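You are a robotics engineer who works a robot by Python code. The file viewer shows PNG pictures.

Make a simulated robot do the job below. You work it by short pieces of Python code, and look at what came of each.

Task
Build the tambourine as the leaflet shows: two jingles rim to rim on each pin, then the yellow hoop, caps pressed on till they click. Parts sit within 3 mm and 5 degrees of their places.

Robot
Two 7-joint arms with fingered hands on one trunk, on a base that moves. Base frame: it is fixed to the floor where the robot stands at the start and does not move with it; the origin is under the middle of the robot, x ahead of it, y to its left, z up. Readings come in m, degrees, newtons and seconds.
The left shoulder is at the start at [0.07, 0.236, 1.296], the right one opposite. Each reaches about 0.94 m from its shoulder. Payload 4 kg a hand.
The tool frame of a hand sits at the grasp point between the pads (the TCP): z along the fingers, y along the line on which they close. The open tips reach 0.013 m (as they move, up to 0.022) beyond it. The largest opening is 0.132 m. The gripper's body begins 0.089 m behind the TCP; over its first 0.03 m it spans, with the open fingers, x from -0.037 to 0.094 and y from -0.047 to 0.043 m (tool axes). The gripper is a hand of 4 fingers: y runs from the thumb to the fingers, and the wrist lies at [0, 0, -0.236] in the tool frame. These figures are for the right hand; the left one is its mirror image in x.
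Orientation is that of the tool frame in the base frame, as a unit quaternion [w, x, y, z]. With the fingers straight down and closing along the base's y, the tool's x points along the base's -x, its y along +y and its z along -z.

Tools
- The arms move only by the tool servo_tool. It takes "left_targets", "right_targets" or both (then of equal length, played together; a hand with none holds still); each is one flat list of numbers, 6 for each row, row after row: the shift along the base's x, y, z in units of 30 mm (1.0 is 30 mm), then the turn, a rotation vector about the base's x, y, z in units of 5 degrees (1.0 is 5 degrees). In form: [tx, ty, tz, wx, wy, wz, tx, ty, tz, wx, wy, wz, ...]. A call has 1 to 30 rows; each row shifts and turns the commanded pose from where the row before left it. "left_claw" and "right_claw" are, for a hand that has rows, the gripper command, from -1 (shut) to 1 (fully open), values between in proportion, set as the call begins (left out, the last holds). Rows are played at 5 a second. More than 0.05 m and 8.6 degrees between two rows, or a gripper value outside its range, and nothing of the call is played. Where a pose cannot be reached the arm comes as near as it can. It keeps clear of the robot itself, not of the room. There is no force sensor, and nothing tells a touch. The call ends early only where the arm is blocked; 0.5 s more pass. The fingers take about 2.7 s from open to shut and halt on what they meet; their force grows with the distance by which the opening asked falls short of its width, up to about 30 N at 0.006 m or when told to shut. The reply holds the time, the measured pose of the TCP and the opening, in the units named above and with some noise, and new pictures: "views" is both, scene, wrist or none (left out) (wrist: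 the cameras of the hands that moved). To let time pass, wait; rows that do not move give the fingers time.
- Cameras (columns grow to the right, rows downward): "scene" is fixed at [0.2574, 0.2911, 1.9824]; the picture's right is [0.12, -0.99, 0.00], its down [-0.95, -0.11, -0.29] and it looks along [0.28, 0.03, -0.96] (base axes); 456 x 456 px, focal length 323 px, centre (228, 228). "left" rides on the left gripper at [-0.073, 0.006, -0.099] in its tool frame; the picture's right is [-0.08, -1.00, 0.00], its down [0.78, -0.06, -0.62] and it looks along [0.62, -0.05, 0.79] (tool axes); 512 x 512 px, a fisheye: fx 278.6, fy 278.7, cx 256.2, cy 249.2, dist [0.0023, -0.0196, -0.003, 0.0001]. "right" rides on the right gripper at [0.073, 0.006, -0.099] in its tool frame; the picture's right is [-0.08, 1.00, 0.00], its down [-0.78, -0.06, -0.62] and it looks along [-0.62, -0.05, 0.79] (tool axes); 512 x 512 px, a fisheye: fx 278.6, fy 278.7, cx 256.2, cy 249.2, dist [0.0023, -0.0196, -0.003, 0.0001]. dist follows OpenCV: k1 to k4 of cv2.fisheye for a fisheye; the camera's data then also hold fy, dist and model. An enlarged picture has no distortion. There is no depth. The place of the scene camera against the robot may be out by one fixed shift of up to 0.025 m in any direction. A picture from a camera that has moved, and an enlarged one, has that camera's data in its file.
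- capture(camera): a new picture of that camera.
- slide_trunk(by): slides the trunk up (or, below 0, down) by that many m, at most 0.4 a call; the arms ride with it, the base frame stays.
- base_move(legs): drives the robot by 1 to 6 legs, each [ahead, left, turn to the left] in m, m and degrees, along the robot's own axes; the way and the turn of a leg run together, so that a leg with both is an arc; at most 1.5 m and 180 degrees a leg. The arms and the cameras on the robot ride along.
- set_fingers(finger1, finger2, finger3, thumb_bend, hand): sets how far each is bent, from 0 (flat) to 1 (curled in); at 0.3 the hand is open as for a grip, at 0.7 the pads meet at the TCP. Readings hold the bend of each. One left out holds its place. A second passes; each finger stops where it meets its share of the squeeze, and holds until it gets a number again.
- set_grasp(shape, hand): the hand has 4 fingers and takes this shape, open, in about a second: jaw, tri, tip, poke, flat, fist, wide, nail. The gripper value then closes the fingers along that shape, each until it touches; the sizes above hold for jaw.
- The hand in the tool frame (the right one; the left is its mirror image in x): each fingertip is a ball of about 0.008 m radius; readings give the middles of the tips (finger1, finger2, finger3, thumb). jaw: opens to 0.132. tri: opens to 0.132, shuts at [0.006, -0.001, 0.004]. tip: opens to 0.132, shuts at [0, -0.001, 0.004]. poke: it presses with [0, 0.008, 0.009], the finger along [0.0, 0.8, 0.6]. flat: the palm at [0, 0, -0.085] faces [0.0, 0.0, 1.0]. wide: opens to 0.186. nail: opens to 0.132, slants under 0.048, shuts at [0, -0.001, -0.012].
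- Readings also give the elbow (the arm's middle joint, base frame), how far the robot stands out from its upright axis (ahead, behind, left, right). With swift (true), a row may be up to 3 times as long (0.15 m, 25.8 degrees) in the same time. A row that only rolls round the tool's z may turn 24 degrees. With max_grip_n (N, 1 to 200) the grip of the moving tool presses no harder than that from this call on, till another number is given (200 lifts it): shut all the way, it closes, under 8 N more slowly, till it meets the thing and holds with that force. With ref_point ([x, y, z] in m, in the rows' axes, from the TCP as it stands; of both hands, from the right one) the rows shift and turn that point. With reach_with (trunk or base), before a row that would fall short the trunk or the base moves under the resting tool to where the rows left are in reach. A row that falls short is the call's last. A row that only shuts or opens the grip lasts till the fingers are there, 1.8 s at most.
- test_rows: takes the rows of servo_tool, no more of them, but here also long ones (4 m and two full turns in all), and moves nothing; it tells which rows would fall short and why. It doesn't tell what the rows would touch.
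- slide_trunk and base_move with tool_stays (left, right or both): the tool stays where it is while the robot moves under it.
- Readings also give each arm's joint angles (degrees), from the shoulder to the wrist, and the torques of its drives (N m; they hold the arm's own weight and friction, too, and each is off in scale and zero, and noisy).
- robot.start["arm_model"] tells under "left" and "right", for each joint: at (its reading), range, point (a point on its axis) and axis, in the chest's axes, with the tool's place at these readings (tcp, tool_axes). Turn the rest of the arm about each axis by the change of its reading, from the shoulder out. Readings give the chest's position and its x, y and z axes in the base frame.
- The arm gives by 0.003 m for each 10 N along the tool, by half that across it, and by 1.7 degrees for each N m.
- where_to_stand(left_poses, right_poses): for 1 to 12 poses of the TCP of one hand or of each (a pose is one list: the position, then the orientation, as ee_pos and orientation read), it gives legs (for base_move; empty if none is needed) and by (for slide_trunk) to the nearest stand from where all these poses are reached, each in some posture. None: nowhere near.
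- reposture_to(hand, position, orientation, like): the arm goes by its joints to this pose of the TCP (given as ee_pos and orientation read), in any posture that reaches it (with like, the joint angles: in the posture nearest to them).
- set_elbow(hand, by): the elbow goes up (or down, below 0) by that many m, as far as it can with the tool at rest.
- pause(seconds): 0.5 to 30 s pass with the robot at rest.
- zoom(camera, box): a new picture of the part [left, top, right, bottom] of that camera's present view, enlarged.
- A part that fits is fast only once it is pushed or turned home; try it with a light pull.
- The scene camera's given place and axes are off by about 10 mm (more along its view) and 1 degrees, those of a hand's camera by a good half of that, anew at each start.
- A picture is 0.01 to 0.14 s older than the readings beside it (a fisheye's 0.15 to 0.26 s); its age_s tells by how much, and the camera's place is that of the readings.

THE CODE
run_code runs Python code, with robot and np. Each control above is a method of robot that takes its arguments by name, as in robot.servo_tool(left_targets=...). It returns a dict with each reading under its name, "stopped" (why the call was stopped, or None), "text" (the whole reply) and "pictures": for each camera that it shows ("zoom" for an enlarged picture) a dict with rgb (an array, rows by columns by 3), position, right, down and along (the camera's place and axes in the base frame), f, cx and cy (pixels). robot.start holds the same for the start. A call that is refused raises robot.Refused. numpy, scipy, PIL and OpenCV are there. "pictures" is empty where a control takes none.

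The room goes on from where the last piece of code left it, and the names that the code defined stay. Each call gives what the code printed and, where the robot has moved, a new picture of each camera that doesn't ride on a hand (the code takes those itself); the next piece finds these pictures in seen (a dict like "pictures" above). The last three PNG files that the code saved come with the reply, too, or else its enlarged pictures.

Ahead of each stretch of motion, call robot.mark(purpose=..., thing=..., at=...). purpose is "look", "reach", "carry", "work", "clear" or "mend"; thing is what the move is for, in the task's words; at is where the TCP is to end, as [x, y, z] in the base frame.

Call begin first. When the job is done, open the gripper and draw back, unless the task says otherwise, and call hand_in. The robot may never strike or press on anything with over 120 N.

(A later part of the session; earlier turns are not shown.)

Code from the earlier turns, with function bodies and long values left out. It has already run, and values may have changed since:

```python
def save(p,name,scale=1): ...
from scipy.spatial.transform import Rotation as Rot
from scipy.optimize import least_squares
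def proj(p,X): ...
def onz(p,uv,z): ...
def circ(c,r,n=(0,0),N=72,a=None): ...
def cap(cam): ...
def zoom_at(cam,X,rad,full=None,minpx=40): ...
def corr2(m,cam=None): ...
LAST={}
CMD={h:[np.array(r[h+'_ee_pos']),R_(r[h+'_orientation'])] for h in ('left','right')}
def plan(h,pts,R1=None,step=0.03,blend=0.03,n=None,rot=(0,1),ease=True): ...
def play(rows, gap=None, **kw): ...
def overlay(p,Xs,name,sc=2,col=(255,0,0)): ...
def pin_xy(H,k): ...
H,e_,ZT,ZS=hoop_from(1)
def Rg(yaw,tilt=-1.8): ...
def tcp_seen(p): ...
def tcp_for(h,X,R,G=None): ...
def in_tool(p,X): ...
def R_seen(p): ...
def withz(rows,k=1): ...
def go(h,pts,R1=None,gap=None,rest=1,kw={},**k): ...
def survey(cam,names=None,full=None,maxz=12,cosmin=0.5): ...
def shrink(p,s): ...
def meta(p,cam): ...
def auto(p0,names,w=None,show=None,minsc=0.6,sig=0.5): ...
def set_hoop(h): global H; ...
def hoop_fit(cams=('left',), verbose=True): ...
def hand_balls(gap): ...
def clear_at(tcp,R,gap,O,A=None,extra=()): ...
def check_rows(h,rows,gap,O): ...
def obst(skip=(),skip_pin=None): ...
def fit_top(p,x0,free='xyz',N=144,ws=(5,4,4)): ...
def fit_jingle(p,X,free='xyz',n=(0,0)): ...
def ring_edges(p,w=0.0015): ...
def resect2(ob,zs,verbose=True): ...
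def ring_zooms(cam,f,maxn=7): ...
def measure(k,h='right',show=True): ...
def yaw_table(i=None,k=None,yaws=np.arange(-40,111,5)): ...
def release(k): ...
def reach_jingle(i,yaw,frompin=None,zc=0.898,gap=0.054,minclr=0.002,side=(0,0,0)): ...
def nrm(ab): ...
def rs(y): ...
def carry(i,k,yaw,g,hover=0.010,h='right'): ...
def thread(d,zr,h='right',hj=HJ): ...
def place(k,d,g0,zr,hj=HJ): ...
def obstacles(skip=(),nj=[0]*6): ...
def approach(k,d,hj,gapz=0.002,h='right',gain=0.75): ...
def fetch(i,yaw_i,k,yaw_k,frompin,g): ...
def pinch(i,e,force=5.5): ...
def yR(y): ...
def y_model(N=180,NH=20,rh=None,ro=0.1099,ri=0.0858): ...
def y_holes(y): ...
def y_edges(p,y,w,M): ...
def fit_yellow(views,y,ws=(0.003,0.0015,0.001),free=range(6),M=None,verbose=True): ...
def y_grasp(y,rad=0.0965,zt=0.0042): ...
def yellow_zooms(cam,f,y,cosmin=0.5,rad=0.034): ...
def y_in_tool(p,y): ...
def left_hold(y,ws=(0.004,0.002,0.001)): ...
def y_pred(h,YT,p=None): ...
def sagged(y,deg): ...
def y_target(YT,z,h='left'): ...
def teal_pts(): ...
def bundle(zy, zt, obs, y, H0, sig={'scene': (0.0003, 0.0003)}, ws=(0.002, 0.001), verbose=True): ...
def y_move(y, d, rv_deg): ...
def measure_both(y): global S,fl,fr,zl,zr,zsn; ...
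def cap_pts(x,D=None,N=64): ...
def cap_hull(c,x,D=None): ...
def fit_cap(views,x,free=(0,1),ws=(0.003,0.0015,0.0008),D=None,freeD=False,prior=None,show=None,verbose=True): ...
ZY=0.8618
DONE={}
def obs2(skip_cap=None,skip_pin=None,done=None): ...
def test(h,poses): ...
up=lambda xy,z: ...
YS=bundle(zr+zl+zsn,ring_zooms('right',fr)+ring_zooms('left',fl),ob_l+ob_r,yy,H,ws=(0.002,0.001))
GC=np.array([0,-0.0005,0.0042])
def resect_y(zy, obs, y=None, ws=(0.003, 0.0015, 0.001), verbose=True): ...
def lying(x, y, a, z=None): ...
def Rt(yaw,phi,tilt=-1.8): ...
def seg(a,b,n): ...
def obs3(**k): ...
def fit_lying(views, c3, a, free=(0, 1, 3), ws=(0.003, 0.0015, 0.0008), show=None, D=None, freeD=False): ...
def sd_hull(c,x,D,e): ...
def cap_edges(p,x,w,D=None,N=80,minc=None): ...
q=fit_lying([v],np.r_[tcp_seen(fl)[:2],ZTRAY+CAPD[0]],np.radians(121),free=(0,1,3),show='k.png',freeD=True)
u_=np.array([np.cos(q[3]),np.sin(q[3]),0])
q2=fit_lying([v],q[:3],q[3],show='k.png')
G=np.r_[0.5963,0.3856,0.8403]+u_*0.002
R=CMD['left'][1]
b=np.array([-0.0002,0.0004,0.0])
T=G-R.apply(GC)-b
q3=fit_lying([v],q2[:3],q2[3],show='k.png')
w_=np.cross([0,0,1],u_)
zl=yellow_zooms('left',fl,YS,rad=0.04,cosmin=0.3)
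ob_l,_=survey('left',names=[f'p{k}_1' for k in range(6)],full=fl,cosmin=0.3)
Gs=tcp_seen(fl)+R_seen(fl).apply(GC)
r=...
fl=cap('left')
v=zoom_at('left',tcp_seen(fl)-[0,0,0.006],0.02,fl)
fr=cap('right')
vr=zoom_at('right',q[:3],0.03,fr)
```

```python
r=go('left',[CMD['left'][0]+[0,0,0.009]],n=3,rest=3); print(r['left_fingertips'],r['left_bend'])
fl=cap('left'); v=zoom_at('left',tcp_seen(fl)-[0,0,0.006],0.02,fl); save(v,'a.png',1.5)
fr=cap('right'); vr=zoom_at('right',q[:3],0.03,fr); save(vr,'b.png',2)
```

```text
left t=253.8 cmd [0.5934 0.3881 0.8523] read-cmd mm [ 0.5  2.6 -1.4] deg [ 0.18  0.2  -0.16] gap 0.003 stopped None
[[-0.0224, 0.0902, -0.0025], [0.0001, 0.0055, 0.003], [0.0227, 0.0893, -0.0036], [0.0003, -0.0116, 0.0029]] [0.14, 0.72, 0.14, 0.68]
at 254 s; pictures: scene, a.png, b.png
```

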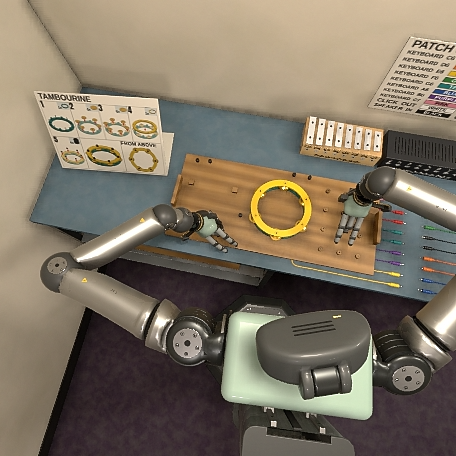

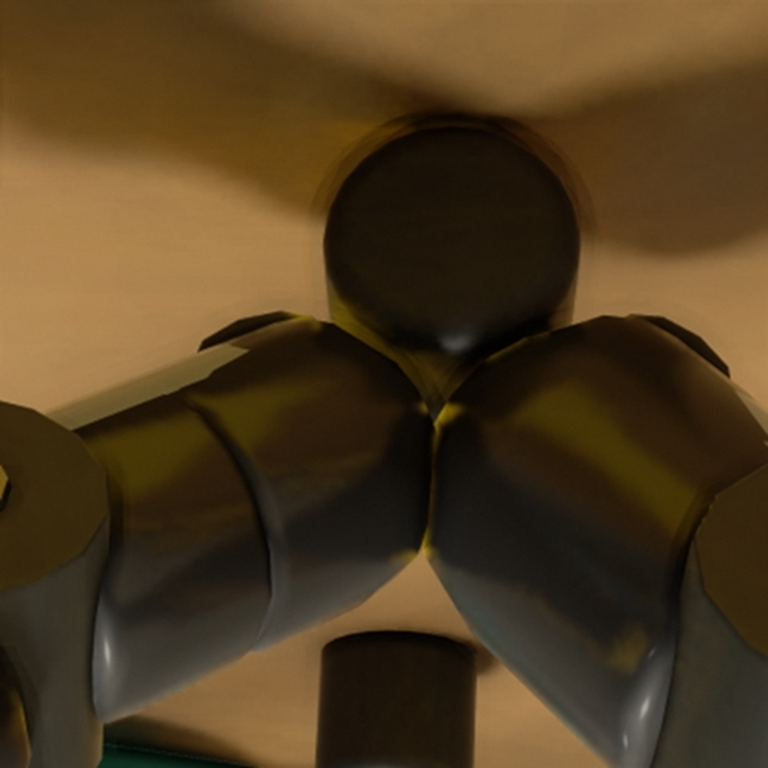

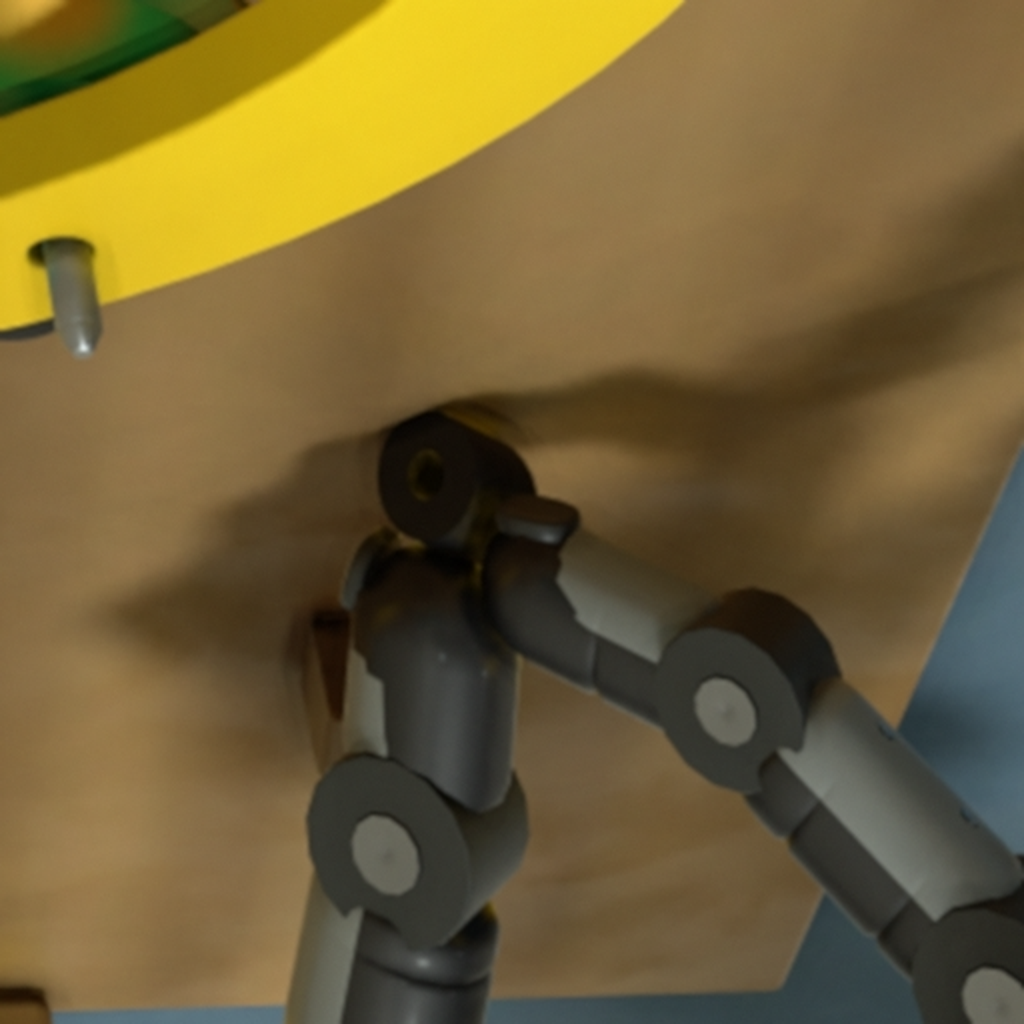

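```python
fl=cap('left'); zl=yellow_zooms('left',fl,YS,rad=0.04,cosmin=0.3); ob_l,_=survey('left',names=[f'p{k}_1' for k in range(6)],full=fl,cosmin=0.3); resect_y(zl,ob_l)
vb=zoom_at('left',[0.6036,0.4524,0.838],0.02,fl); save(vb,'a.png',2)
S=cap('scene'); vbs=zoom_at('scene',[0.6036,0.4524,0.838],0.03,S); save(vbs,'b.png',2)
v=zoom_at('left',q2[:3],0.016,fl); q3=fit_lying([v],q2[:3]+[0.003,0.002,0],q2[3],show='k.png')
```

```text
view [ 0.7  1.1 -2.1 -0.5 -0.3  0.1] 1080 ['p4_1', 'p3_1', 'p2_1']
lying [0.5984 0.3899 0.8368] [129.   0.] [ 6.9 13.   2. ] [47] 0.25
at 254 s; pictures: a.png, b.png, k.png
```

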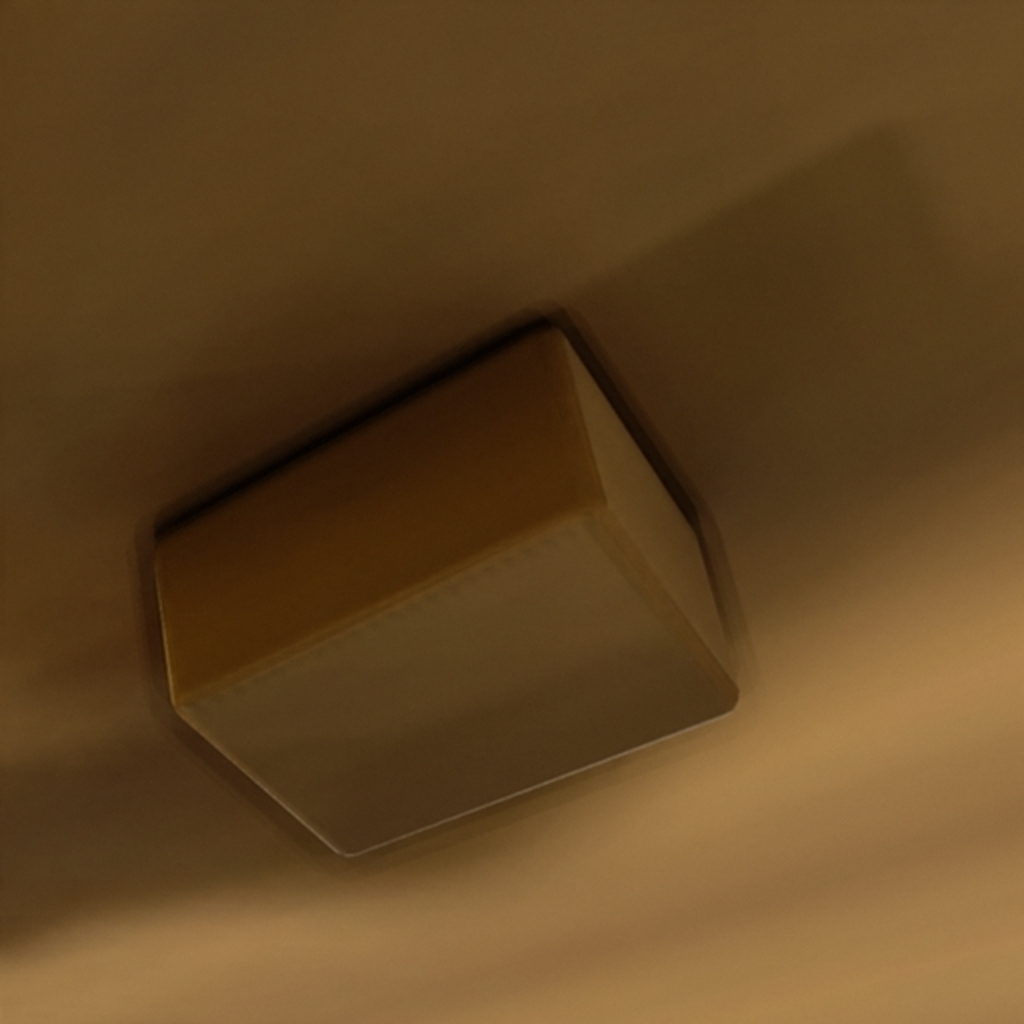

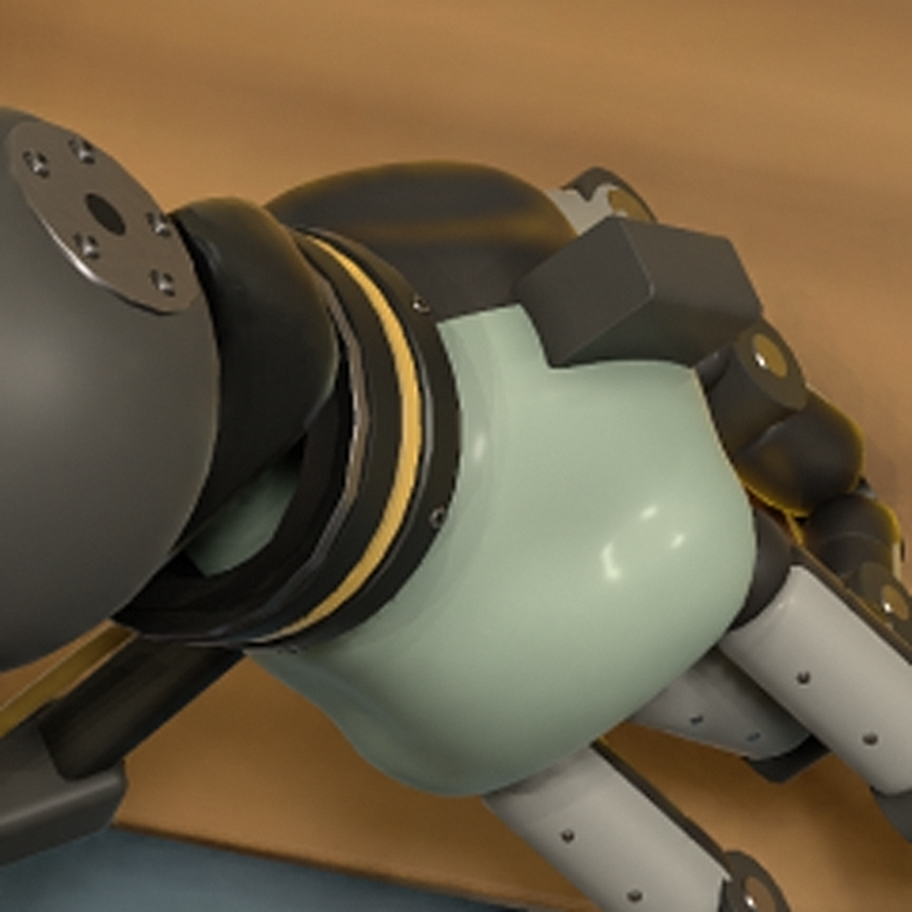

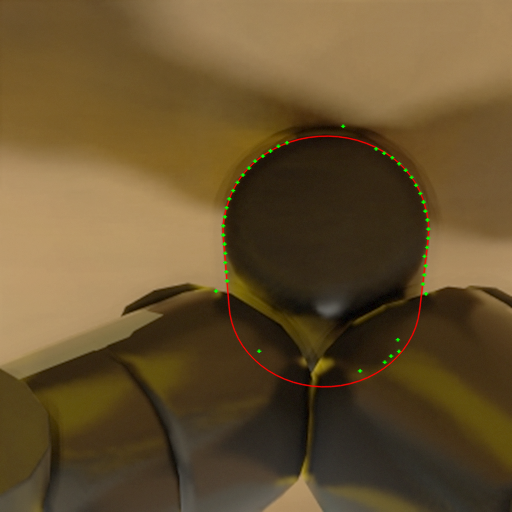

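```python
c=corr2(vb); top=np.array([(172,709),(606,507),(745,705),(345,862)])/2; foot=np.array([(154,542),(558,323)])/2
def blk(x):
    R=Rot.from_euler('z',x[2]); T=np.array([[-1,1,0],[1,1,0],[1,-1,0],[-1,-1,0]])*x[3]/2; T=R.apply(T)+[x[0],x[1],x[4]]; F=T[:2].copy(); F[:,2]=x[5]; return T,F
def f(x):
    T,F=blk(x); return np.r_[(proj(c,T)-top).ravel(),(proj(c,F)-foot).ravel(),(x[5]-0.830)/0.0002]
s=least_squares(f,[0.6036,0.4524,0,0.02,0.841,0.83],x_scale=[.001,.001,.05,.001,.001,.001]); print(s.x,np.degrees(s.x[2]),np.round(s.fun,1)); BLK=s.x
```

```text
[0.6065 0.4514 7.7647 0.0199 0.8411 0.83  ] 444.8826155306036 [ 0.8 -0.7 -0.7 -0.5  0.9  2.3  0.  -1.3 -0.4  0.4 -0.3 -0.2  0. ]
at 254 s; pictures: none, as the robot has not moved
```

```python
p0=CMD['left'][0]; R=Rg(38); T=tcp_for('left',np.r_[q3[:2],0.8405],R,GC)
r=go('left',[p0+[0,0,0.01]],n=2,rest=0)
rows=withz(plan('left',[p0+[0,0,0.026],T+[0,0,0.034],T+[0,0,0.018]],R,rot=(0.05,0.95),n=19,blend=0.01),3)
print(len(rows),T,check_rows('left',rows,0.028,obs3(skip_cap=2)+[(*q3[:2],0.0095,0.844,'lying')]))
robot.mark(purpose='mend',thing='cap',at=[float(x) for x in T])
r=play({'left':rows},{'left':0.028})
def tie(f,cosmin=0.3,verbose=True):
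    cam=f['cam']; z=yellow_zooms(cam,f,YS,rad=0.04 if cam=='left' else 0.05,cosmin=cosmin); ob,_=survey(cam,names=[f'p{k}_1' for k in range(6) if k not in DONE],full=f,cosmin=cosmin)
    if z: resect_y(z,ob,verbose=verbose)
    return f
fl=tie(cap('left')); print(tcp_seen(fl)-CMD['left'][0])
v=zoom_at('left',q3[:3],0.016,fl); q4=fit_lying([v],q3[:3],q3[3],show='k.png'); save(fl,'a.png',1.5)
```

```text
left t=254.7 cmd [0.5934 0.3881 0.8623] read-cmd mm [-0.2  2.6 -0.1] deg [ 0.18  0.2  -0.16] gap 0.0 stopped None
22 [0.5984 0.3907 0.845 ] (0.0071, 'lying', 3, 0)
left t=259.8 cmd [0.5984 0.3907 0.863 ] read-cmd mm [ 1.4  0.5 -0.4] deg [0.09 0.14 0.07] gap 0.0276 stopped None
  view [ 1.  -0.7 -3.   0.7 -0.  -0.6] 402 ['p4_1', 'p0_1']
[ 0.0005  0.001  -0.0003]
lying [0.598  0.3902 0.8368] [129.2   0. ] [ 6.9 13.   2. ] [80] 0.53
at 260 s; pictures: scene, k.png, a.png
```

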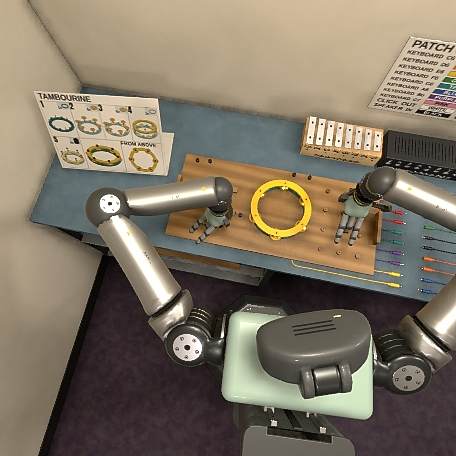

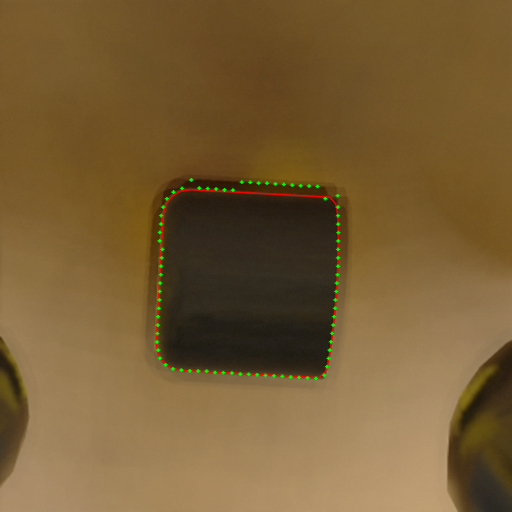

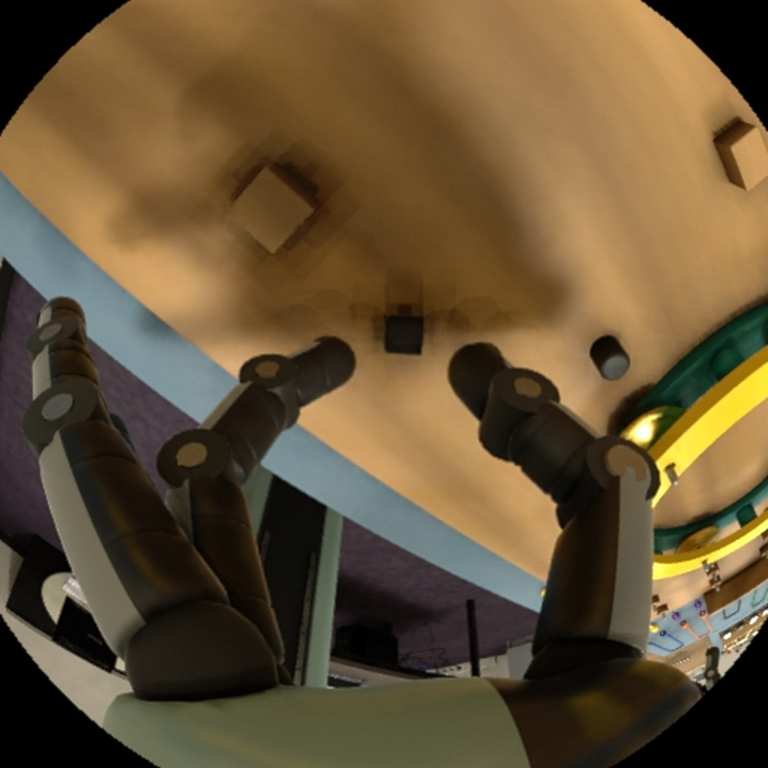

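```python
vb=zoom_at('left',[BLK[0],BLK[1],0.838],0.02,fl); overlay(vb,[blk(BLK)[0]],'c.png',1)
R=Rg(39.2); b=np.array([0.0002,0.0007,0.0]); T=np.r_[q4[:2],0.8402]-R.apply(GC)-b
r=go('left',[T],R,n=5,rest=2)
fl=tie(cap('left')); Gs=tcp_seen(fl)+R_seen(fl).apply(GC); print('pinch-cap',np.round((Gs-q4[:3])*1000,1))
if Gs[2]<0.8416 and np.linalg.norm((Gs-q4[:3])[:2])<0.0025:
    r=play({'left':np.zeros((1,6))},{'left':0.0},max_grip_n=6)
    r=go('left',[CMD['left'][0]+[0,0,0.018]],n=4,rest=2); print(r['left_fingertips'],r['left_bend'])
fl=tie(cap('left')); v=zoom_at('left',tcp_seen(fl)-[0,0,0.006],0.018,fl); save(v,'a.png',1.5)
```

```text
left t=261.3 cmd [0.5976 0.3897 0.8444] read-cmd mm [-0.1  1.5 -0. ] deg [ 0.11 -0.23 -0.16] gap 0.0275 stopped None
  view [ 0.7  1.4 -1.1  0.3  0.6  0.1] 364 ['p4_1']
pinch-cap [ 0.2 -0.2  2.9]
left t=263.0 cmd [0.5976 0.3897 0.8444] read-cmd mm [-0.1  1.5 -0.3] deg [ 0.11 -0.23 -0.16] gap 0.0098 stopped None
left t=264.4 cmd [0.5976 0.3897 0.8624] read-cmd mm [ 0.2  1.  -0. ] deg [ 0.11 -0.23 -0.16] gap 0.0098 stopped None
[[-0.0233, 0.0781, 0.0038], [-0.0008, 0.0125, 0.0051], [0.0223, 0.0863, 0.0001], [0.0006, -0.0151, 0.0032]] [0.26, 0.68, 0.18, 0.67]
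  view [-0.3  0.7 -1.   0.7  0.7 -0.4] 454 ['p4_1', 'p0_1']
at 264 s; pictures: scene, c.png, a.png
```

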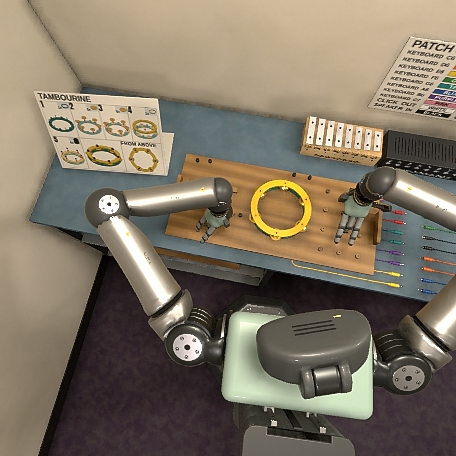

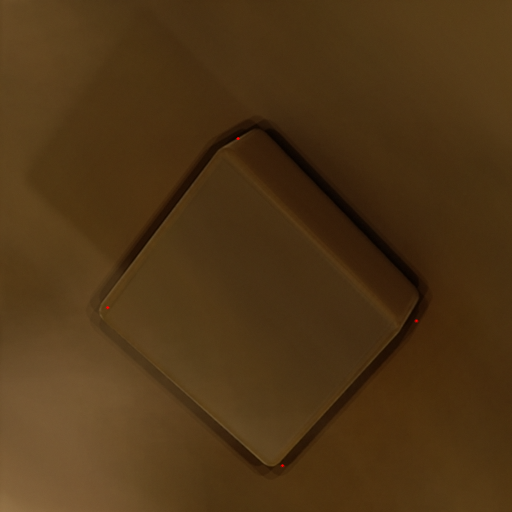

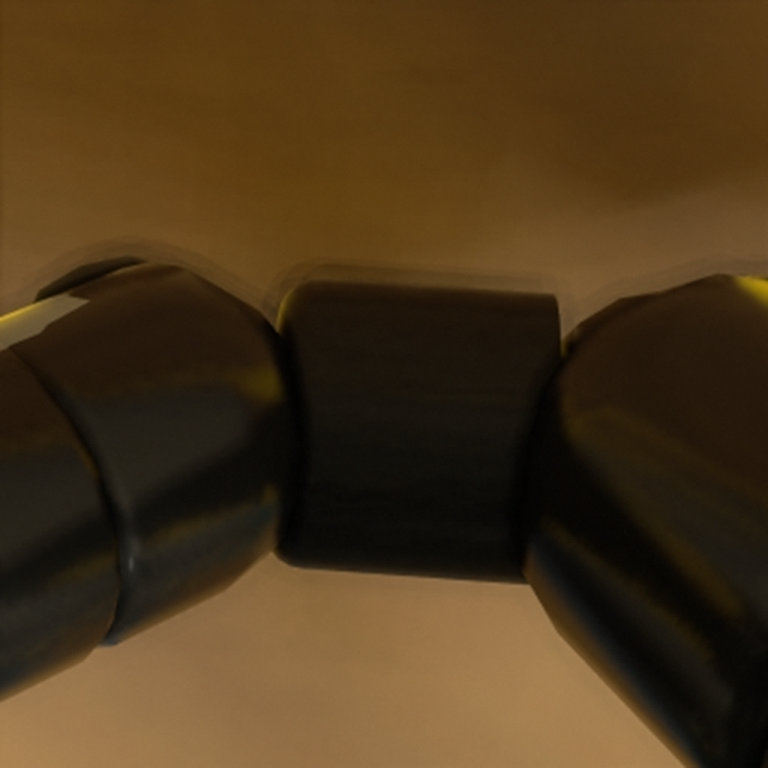

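```python
Xb=np.array([onz(corr2(vb),u,0.8411)[0] for u in [(222,148),(402,332),(273,471),(96,312)]]); BC=Xb.mean(0); print(BC,np.linalg.norm(Xb-BC,axis=1),np.degrees(np.arctan2(*(Xb-BC)[:,1::-1].T)))
tc=tcp_seen(fl); Rs=R_seen(fl)
qh=fit_lying([v],tc+Rs.apply([0,-0.0005,0.0071]),np.radians(130),free=(0,1,3),show='k.png'); CH=in_tool(fl,qh[:3]); print(np.round(CH*1000,1))
u_=np.array([np.cos(np.radians(130)),np.sin(np.radians(130)),0]); Cb=np.r_[BC[:2],0.8411+0.0069]+u_*0.0075
R=Rg(39.2+130-np.degrees(qh[3])); b=np.array([0.0002,0.0004,-0.0003]); T=Cb-R.apply(CH)-b; print(T)
robot.mark(purpose='mend',thing='cap',at=[float(x) for x in T])
r=go('left',[T+[0,-0.03,0.014],T+[0,0,0.014],T+[0,0,0.005]],R,n=7,rest=3,blend=0.01)
fl=tie(cap('left')); tc=tcp_seen(fl); print('cap-target',np.round((tc+R_seen(fl).apply(CH)-Cb)*1000,1))
v=zoom_at('left',Cb-[0,0,0.004],0.025,fl); overlay(v,[Xb],'a.png',2)
```

```text
[0.6052 0.4519 0.8411] [0.014  0.0139 0.0139 0.014 ] [  40.7922  -51.4722 -139.0941  128.7669]
lying [0.5979 0.3896 0.8548] [129.3   0. ] [ 6.9 13.   2. ] [55] 0.32
[ 0.8 -1.3  7.1]
[0.6    0.4586 0.8554]
left t=266.5 cmd [0.6    0.4586 0.8604] read-cmd mm [-1.2  1.2 -1.5] deg [-0.03 -0.18  0.18] gap 0.0098 stopped None
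  view [ 0.4  1.  -0.9  1.1  0.2 -0.7] 682 ['p4_1', 'p5_1']
cap-target [-0.3  0.4  4.1]
at 267 s; pictures: scene, k.png, a.png
```

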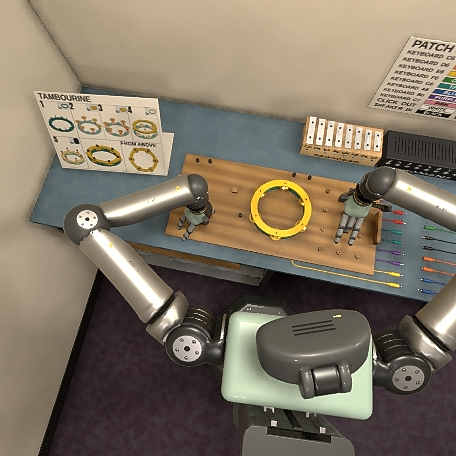

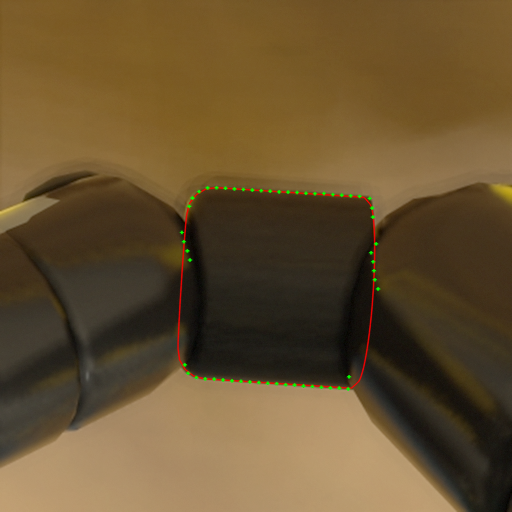

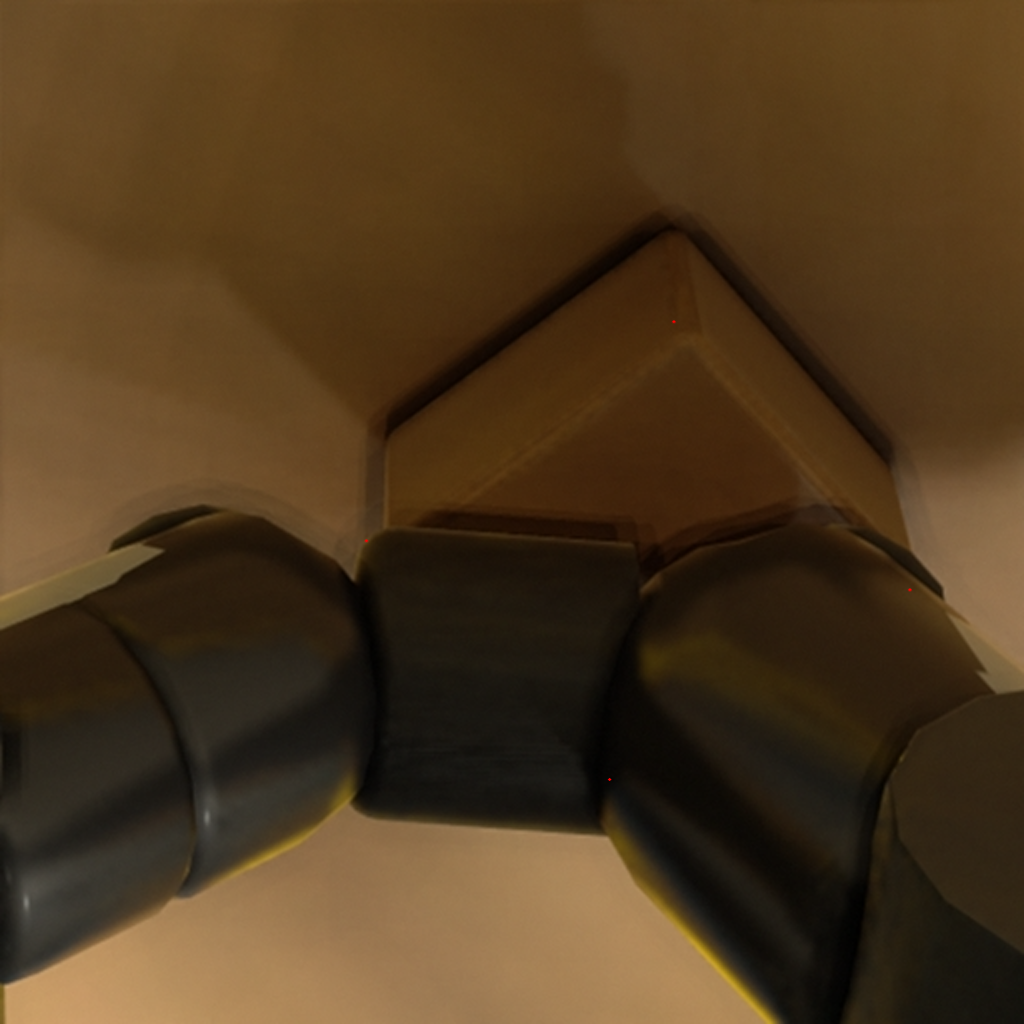

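```python
r=go('left',[CMD['left'][0]-u_*0.0009-[0,0,0.0043]],n=3,rest=2)
fl=tie(cap('left')); tc=tcp_seen(fl); d=tc+R_seen(fl).apply(CH)-Cb; print('cap-target',np.round(d*1000,1))
if d[2]<0.0009 and np.linalg.norm(d[:2])<0.002:
    r=play({'left':np.zeros((3,6))},{'left':0.026})
fl=tie(cap('left')); v=zoom_at('left',Cb-[0,0,0.004],0.025,fl); overlay(v,[Xb],'a.png',2)
v=zoom_at('left',Cb,0.016,fl); q5=fit_lying([v],Cb,np.radians(130),show='k.png'); print((q5[:3]-BC)@u_,(q5[:3]-BC)@np.cross([0,0,1],u_))
```

```text
left t=267.6 cmd [0.6006 0.4579 0.8561] read-cmd mm [-0.2  2.   1. ] deg [-0.03 -0.18  0.18] gap 0.0098 stopped None
  view [ 2.6  0.1  0.   0.2 -0.4 -0.1] 572 ['p4_1', 'p5_1']
cap-target [ 1.  -0.6  0.6]
left t=269.4 cmd [0.6006 0.4579 0.8561] read-cmd mm [-0.3  2.   0.9] deg [-0.03 -0.18  0.18] gap 0.0273 stopped None
  view [ 2.2 -0.7 -0.3  0.1 -0.3 -0.2] 507 ['p4_1']
lying [0.6009 0.4579 0.848 ] [130.6   0. ] [ 6.9 13.   2. ] [80] 0.44
0.007261154853116417 -0.0005915266558165685
at 269 s; pictures: scene, a.png, k.png
```

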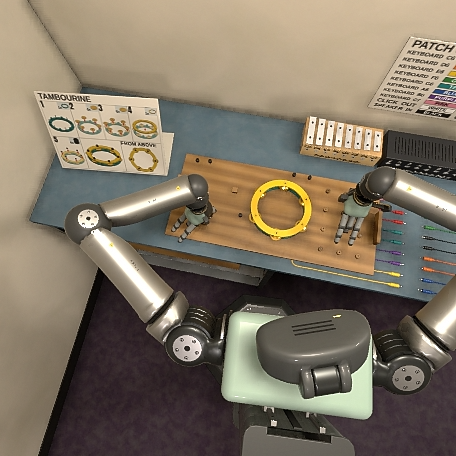

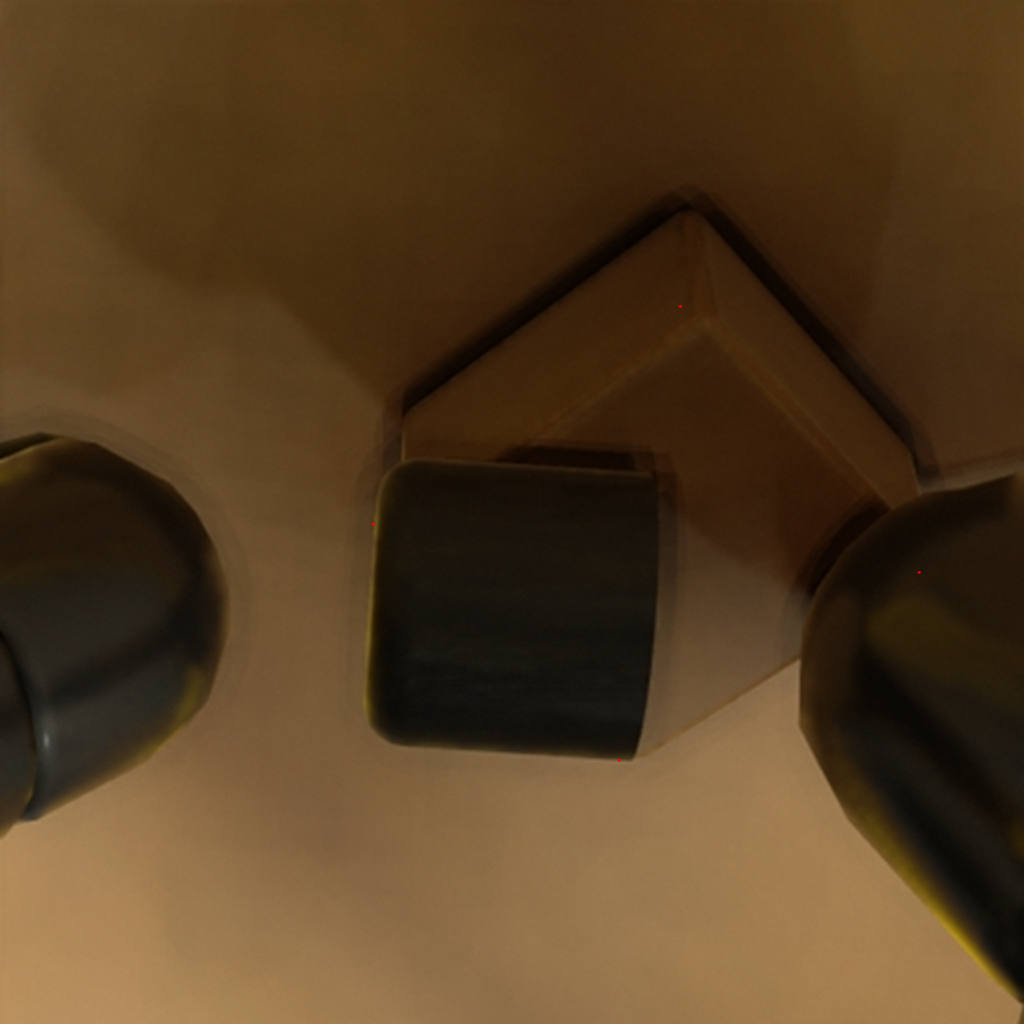

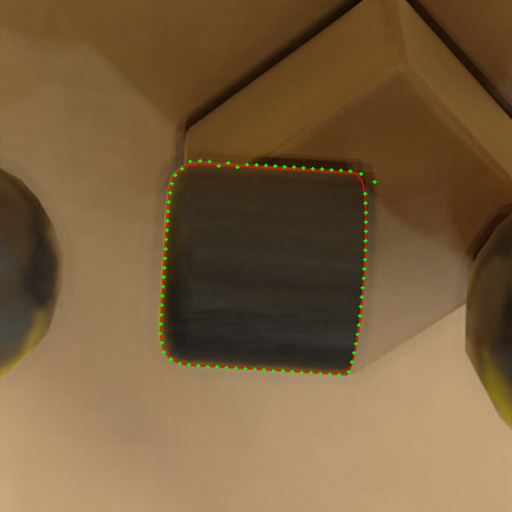

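```python
S=cap('scene'); c=corr2(S); print('wall foot',onz(c,(88,320),0.0),onz(c,(55,440),0.0),'table corner',onz(c,(30,219),0.822),LAST['left_elbow'])
u_=np.array([np.cos(q5[3]),np.sin(q5[3]),0]); w_=np.cross([0,0,1],u_); YAWP=np.degrees(q5[3]); R=Rt(YAWP,30,-1.2)
G=q5[:3]+u_*0.002; b=np.array([0.0003,0.0010,0.0002]); T=G-R.apply(GC)-b; p0=CMD['left'][0]
Rp=Rt(15,-60,0); X=up(pin_xy(H,3),ZY+0.0095)-Rp.apply(GC)
print(test('left',[(p0+[0,0,0.03],CMD['left'][1]),(T+[0,0,0.03],Rt(85,15)),(T+[0,0,0.03],R),(T,R)]+[(X_,Rt(*a)) for X_,a in seg((T+[0,0,0.05],YAWP,30),(X+[0,0,0.03],15,-60),6)]+[(X,Rp)]))
```

```text
wall foot [[0.1763 1.1624 0.    ]] [[-0.4532  1.1921  0.    ]] table corner [[0.5483 1.1117 0.822 ]] [0.433, 0.6557, 1.2711]
every row is in reach
left fingertips at the last pose, as now bent (base frame): [[0.711, 0.359, 0.899], [0.735, 0.281, 0.87], [0.689, 0.353, 0.859], [0.745, 0.238, 0.871]]
at 269 s; pictures: scene
```

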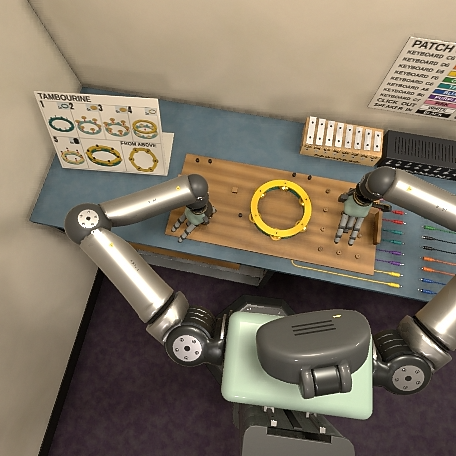

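```python
rows=withz(plan('left',[p0+[0,0,0.032],T+[0,0,0.034],T+[0,0,0.012]],R,rot=(0.25,0.9),n=20,blend=0.01),3)
O=obs3(skip_cap=2)+[(*q5[:2],0.0095,0.855,'lying')]
print(len(rows),T,check_rows('left',rows[6:-8],0.027,O))
robot.mark(purpose='mend',thing='cap',at=[float(x) for x in T])
if len(rows)>30: rows=rows[:30]
r=play({'left':rows})
fl=tie(cap('left')); save(fl,'a.png',1.5); print(tcp_seen(fl)-CMD['left'][0],r['left_elbow'])
v=zoom_at('left',q5[:3],0.016,fl); q6=fit_lying([v],q5[:3],q5[3],show='k.png'); q7=fit_lying([v],q5[:3],q5[3],free=(0,1,2,3))
S=cap('scene'); vs=zoom_at('scene',q5[:3],0.03,S); overlay(vs,[circ(q5[:3],0.001,N=8)],'b.png',1)
```

```text
30 [0.5976 0.4597 0.8514] (0.0023, 'block', 3, 0)
left t=275.5 cmd [0.5976 0.4597 0.8634] read-cmd mm [-0.5  1.3  0.4] deg [ 0.17  0.41 -0.23] gap 0.0273 stopped None
  view [ 2.3  3.9 -2.1 -0.5  0.7  0.1] 1078 ['p3_1', 'p2_1', 'p1_1', 'p5_1']
[0.0001 0.0012 0.    ] [0.2675, 0.7426, 1.1794]
lying [0.6023 0.4576 0.848 ] [131.1   0. ] [ 6.9 13.   2. ] [80] 1.35
lying [0.6007 0.4591 0.8493] [130.2   0. ] [ 6.9 13.   2. ] [80] 0.21
at 276 s; pictures: scene, a.png, k.png, b.png
```

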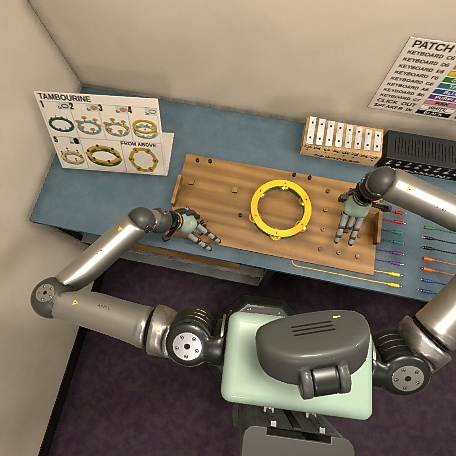

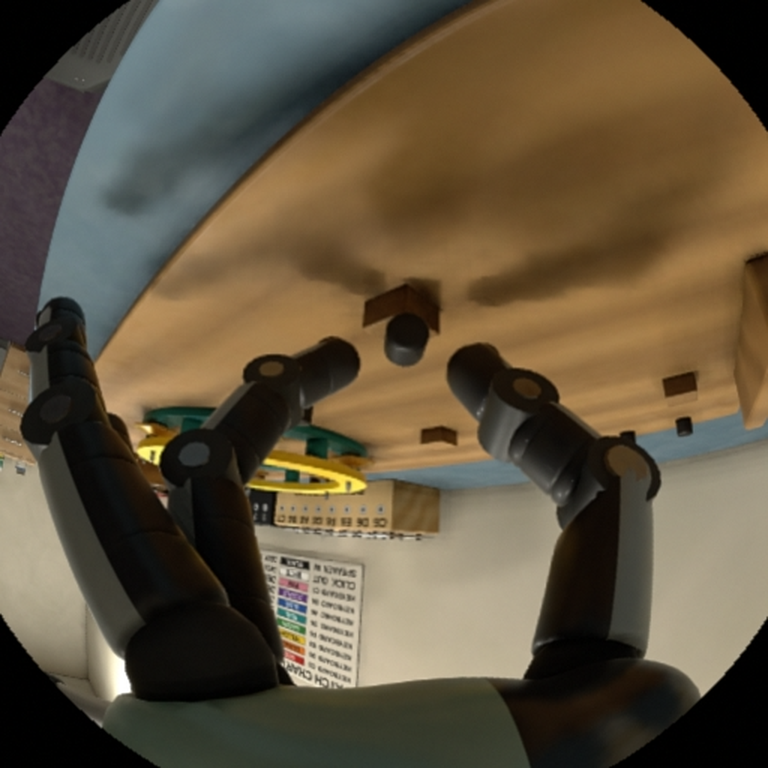

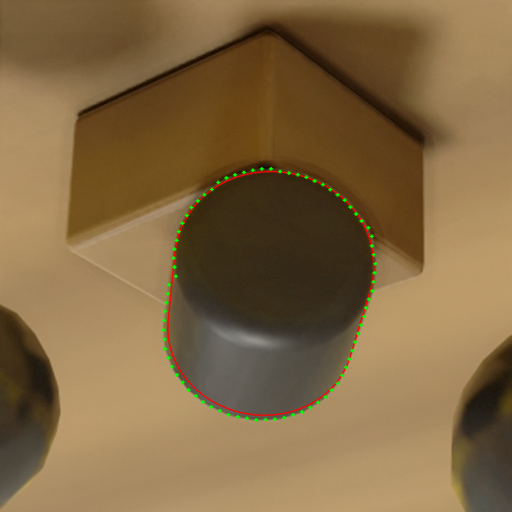

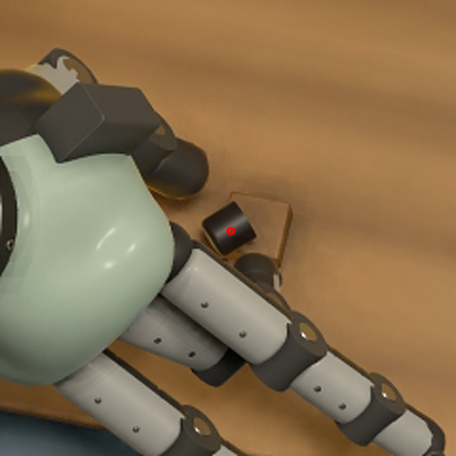

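```python
fr=tie(cap('right')); vr=zoom_at('right',q5[:3],0.016,fr); vs=zoom_at('scene',q5[:3],0.016,S)
q8=fit_lying([v,vs],q6[:3],q6[3],free=(0,1,2,3),freeD=True)
q9=fit_lying([v,vs,vr],q8[:3],q8[3],free=(0,1,2,3),freeD=True,show='k.png')
for qq in (q6,q7,q8,q9): print(np.round(in_tool(fl,qq[:3])*1000,1))
```

```text
view [ 1.7  3.3 -0.5  0.6  2.8  0.2] 1482 ['p0_1', 'p5_1', 'p4_1', 'p1_1', 'p2_1', 'p3_1']
lying [0.6008 0.4589 0.8492] [130.1   0. ] [ 6.85 13.27  2.  ] [80, 73] 0.73
lying [0.6011 0.4586 0.8489] [129.9   0. ] [ 6.92 12.7   2.  ] [80, 77, 72] 1.23
[-2.9 -1.7 16.1]
[-4.1 -1.4 13.9]
[-4.  -1.4 14.1]
[-3.8 -1.5 14.5]
at 276 s; pictures: k.png
```

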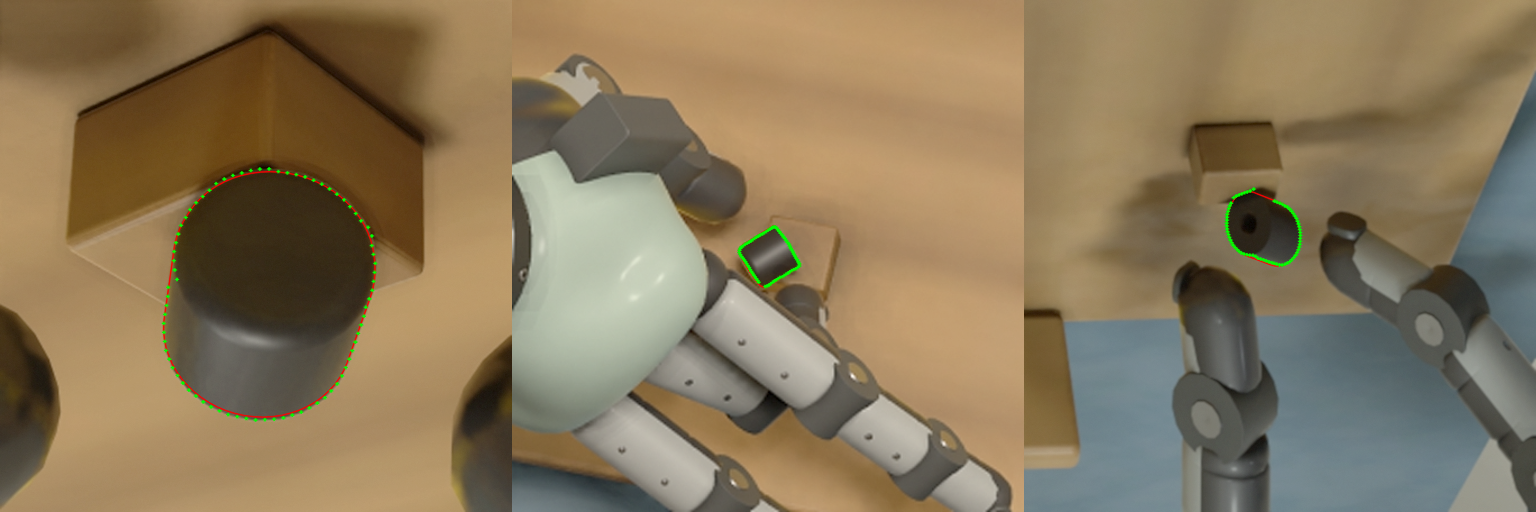

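```python
G=np.r_[0.6011,0.4586,0.8487]+u_*0.002; Gs=tcp_seen(fl)+R_seen(fl).apply(GC); print(np.round((G-Gs)*1000,1))
r=go('left',[CMD['left'][0]+G-Gs+[0,0,-0.0003]],n=4,rest=3)
def rel_lying():
    global fl,fr,v,vr,vs
    fl=tie(cap('left')); v=zoom_at('left',q9[:3],0.016,fl); fr=tie(cap('right'),verbose=False); vr=zoom_at('right',q9[:3],0.016,fr)
    qa=fit_lying([v],q9[:3],q9[3],free=(0,1,2,3)); qb=fit_lying([v,vr],q9[:3],q9[3],free=(0,1,2,3),show='k.png'); Gs=tcp_seen(fl)+R_seen(fl).apply(GC)
    for qq in (qa,qb,q9): d=Gs-qq[:3]; print('pinch-cap along, across, up',np.round(np.array([d@u_,d@w_,d[2]])*1000,1))
rel_lying()
```

```text
[  0.4   0.6 -11.1]
left t=277.0 cmd [0.598  0.4603 0.8521] read-cmd mm [-0.4  2.3 -0.9] deg [ 0.15  0.17 -0.07] gap 0.0273 stopped None
  view [ 1.2  2.9  0.   0.1  0.1 -0.1] 1004 ['p3_1', 'p2_1', 'p5_1']
lying [0.6    0.4592 0.8493] [130.2   0. ] [ 6.9 13.   2. ] [80] 0.27
lying [0.6011 0.4582 0.8487] [129.8   0. ] [ 6.9 13.   2. ] [80, 63] 1.07
pinch-cap along, across, up [ 0.9 -0.8 -1. ]
pinch-cap along, across, up [ 2.4 -0.6 -0.5]
pinch-cap along, across, up [ 2.1 -0.2 -0.7]
at 277 s; pictures: scene, k.png
```

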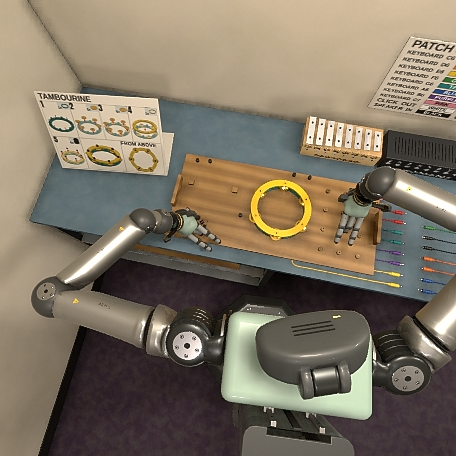

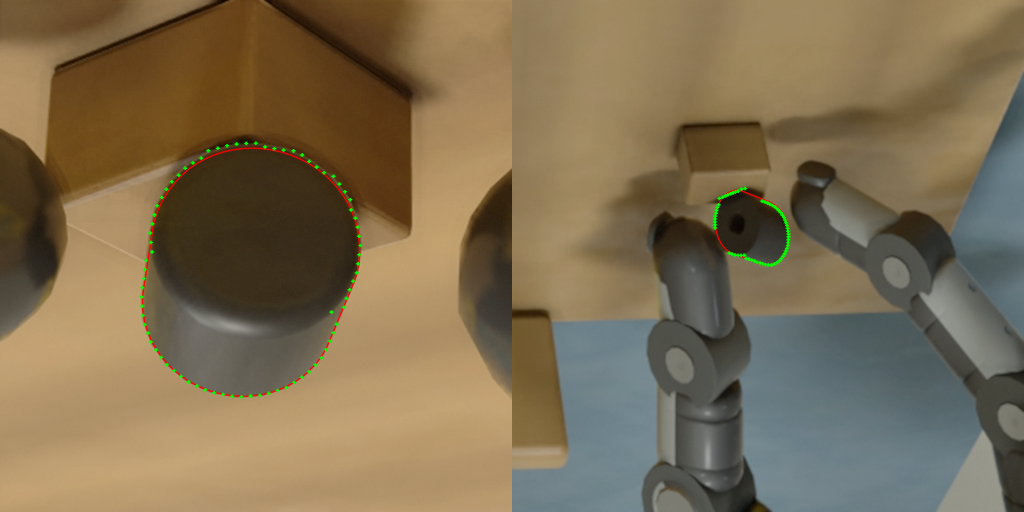

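```python
r=play({'left':np.array([[0,0,0.0004/0.03,0,0,0]]+[[0]*6]*4)},{'left':0.0},max_grip_n=6); print(r['left_fingertips'],r['left_bend'])
fl=cap('left'); v0=zoom_at('left',tcp_seen(fl)+R_seen(fl).apply(GC),0.018,fl); save(v0,'c.png',1.5)
if r['left_finger_gap']>0.008:
    r=go('left',[CMD['left'][0]+[0,0,0.007]],n=3,rest=3); print(r['left_fingertips'],r['left_bend'])
fl=cap('left'); v=zoom_at('left',tcp_seen(fl)+R_seen(fl).apply(GC),0.018,fl); save(v,'a.png',1.5)
fr=cap('right'); vr=zoom_at('right',q9[:3],0.03,fr); save(vr,'b.png',2)
```

```text
left t=279.5 cmd [0.598  0.4603 0.8525] read-cmd mm [-0.5  1.9 -1.1] deg [ 0.15  0.17 -0.07] gap 0.0118 stopped None
[[-0.0228, 0.0851, 0.0007], [-0.0001, 0.0119, 0.0048], [0.0232, 0.0894, -0.0018], [-0.0004, -0.0137, 0.0033]] [0.19, 0.68, 0.14, 0.66]
left t=280.9 cmd [0.598  0.4603 0.8595] read-cmd mm [ 0.4  2.  -0.7] deg [ 0.15  0.17 -0.07] gap 0.0117 stopped None
[[-0.0229, 0.0782, 0.0046], [-0.0001, 0.0119, 0.0048], [0.0232, 0.0894, -0.0018], [-0.0004, -0.0137, 0.0033]] [0.27, 0.68, 0.14, 0.66]
at 281 s; pictures: scene, c.png, a.png, b.png
```

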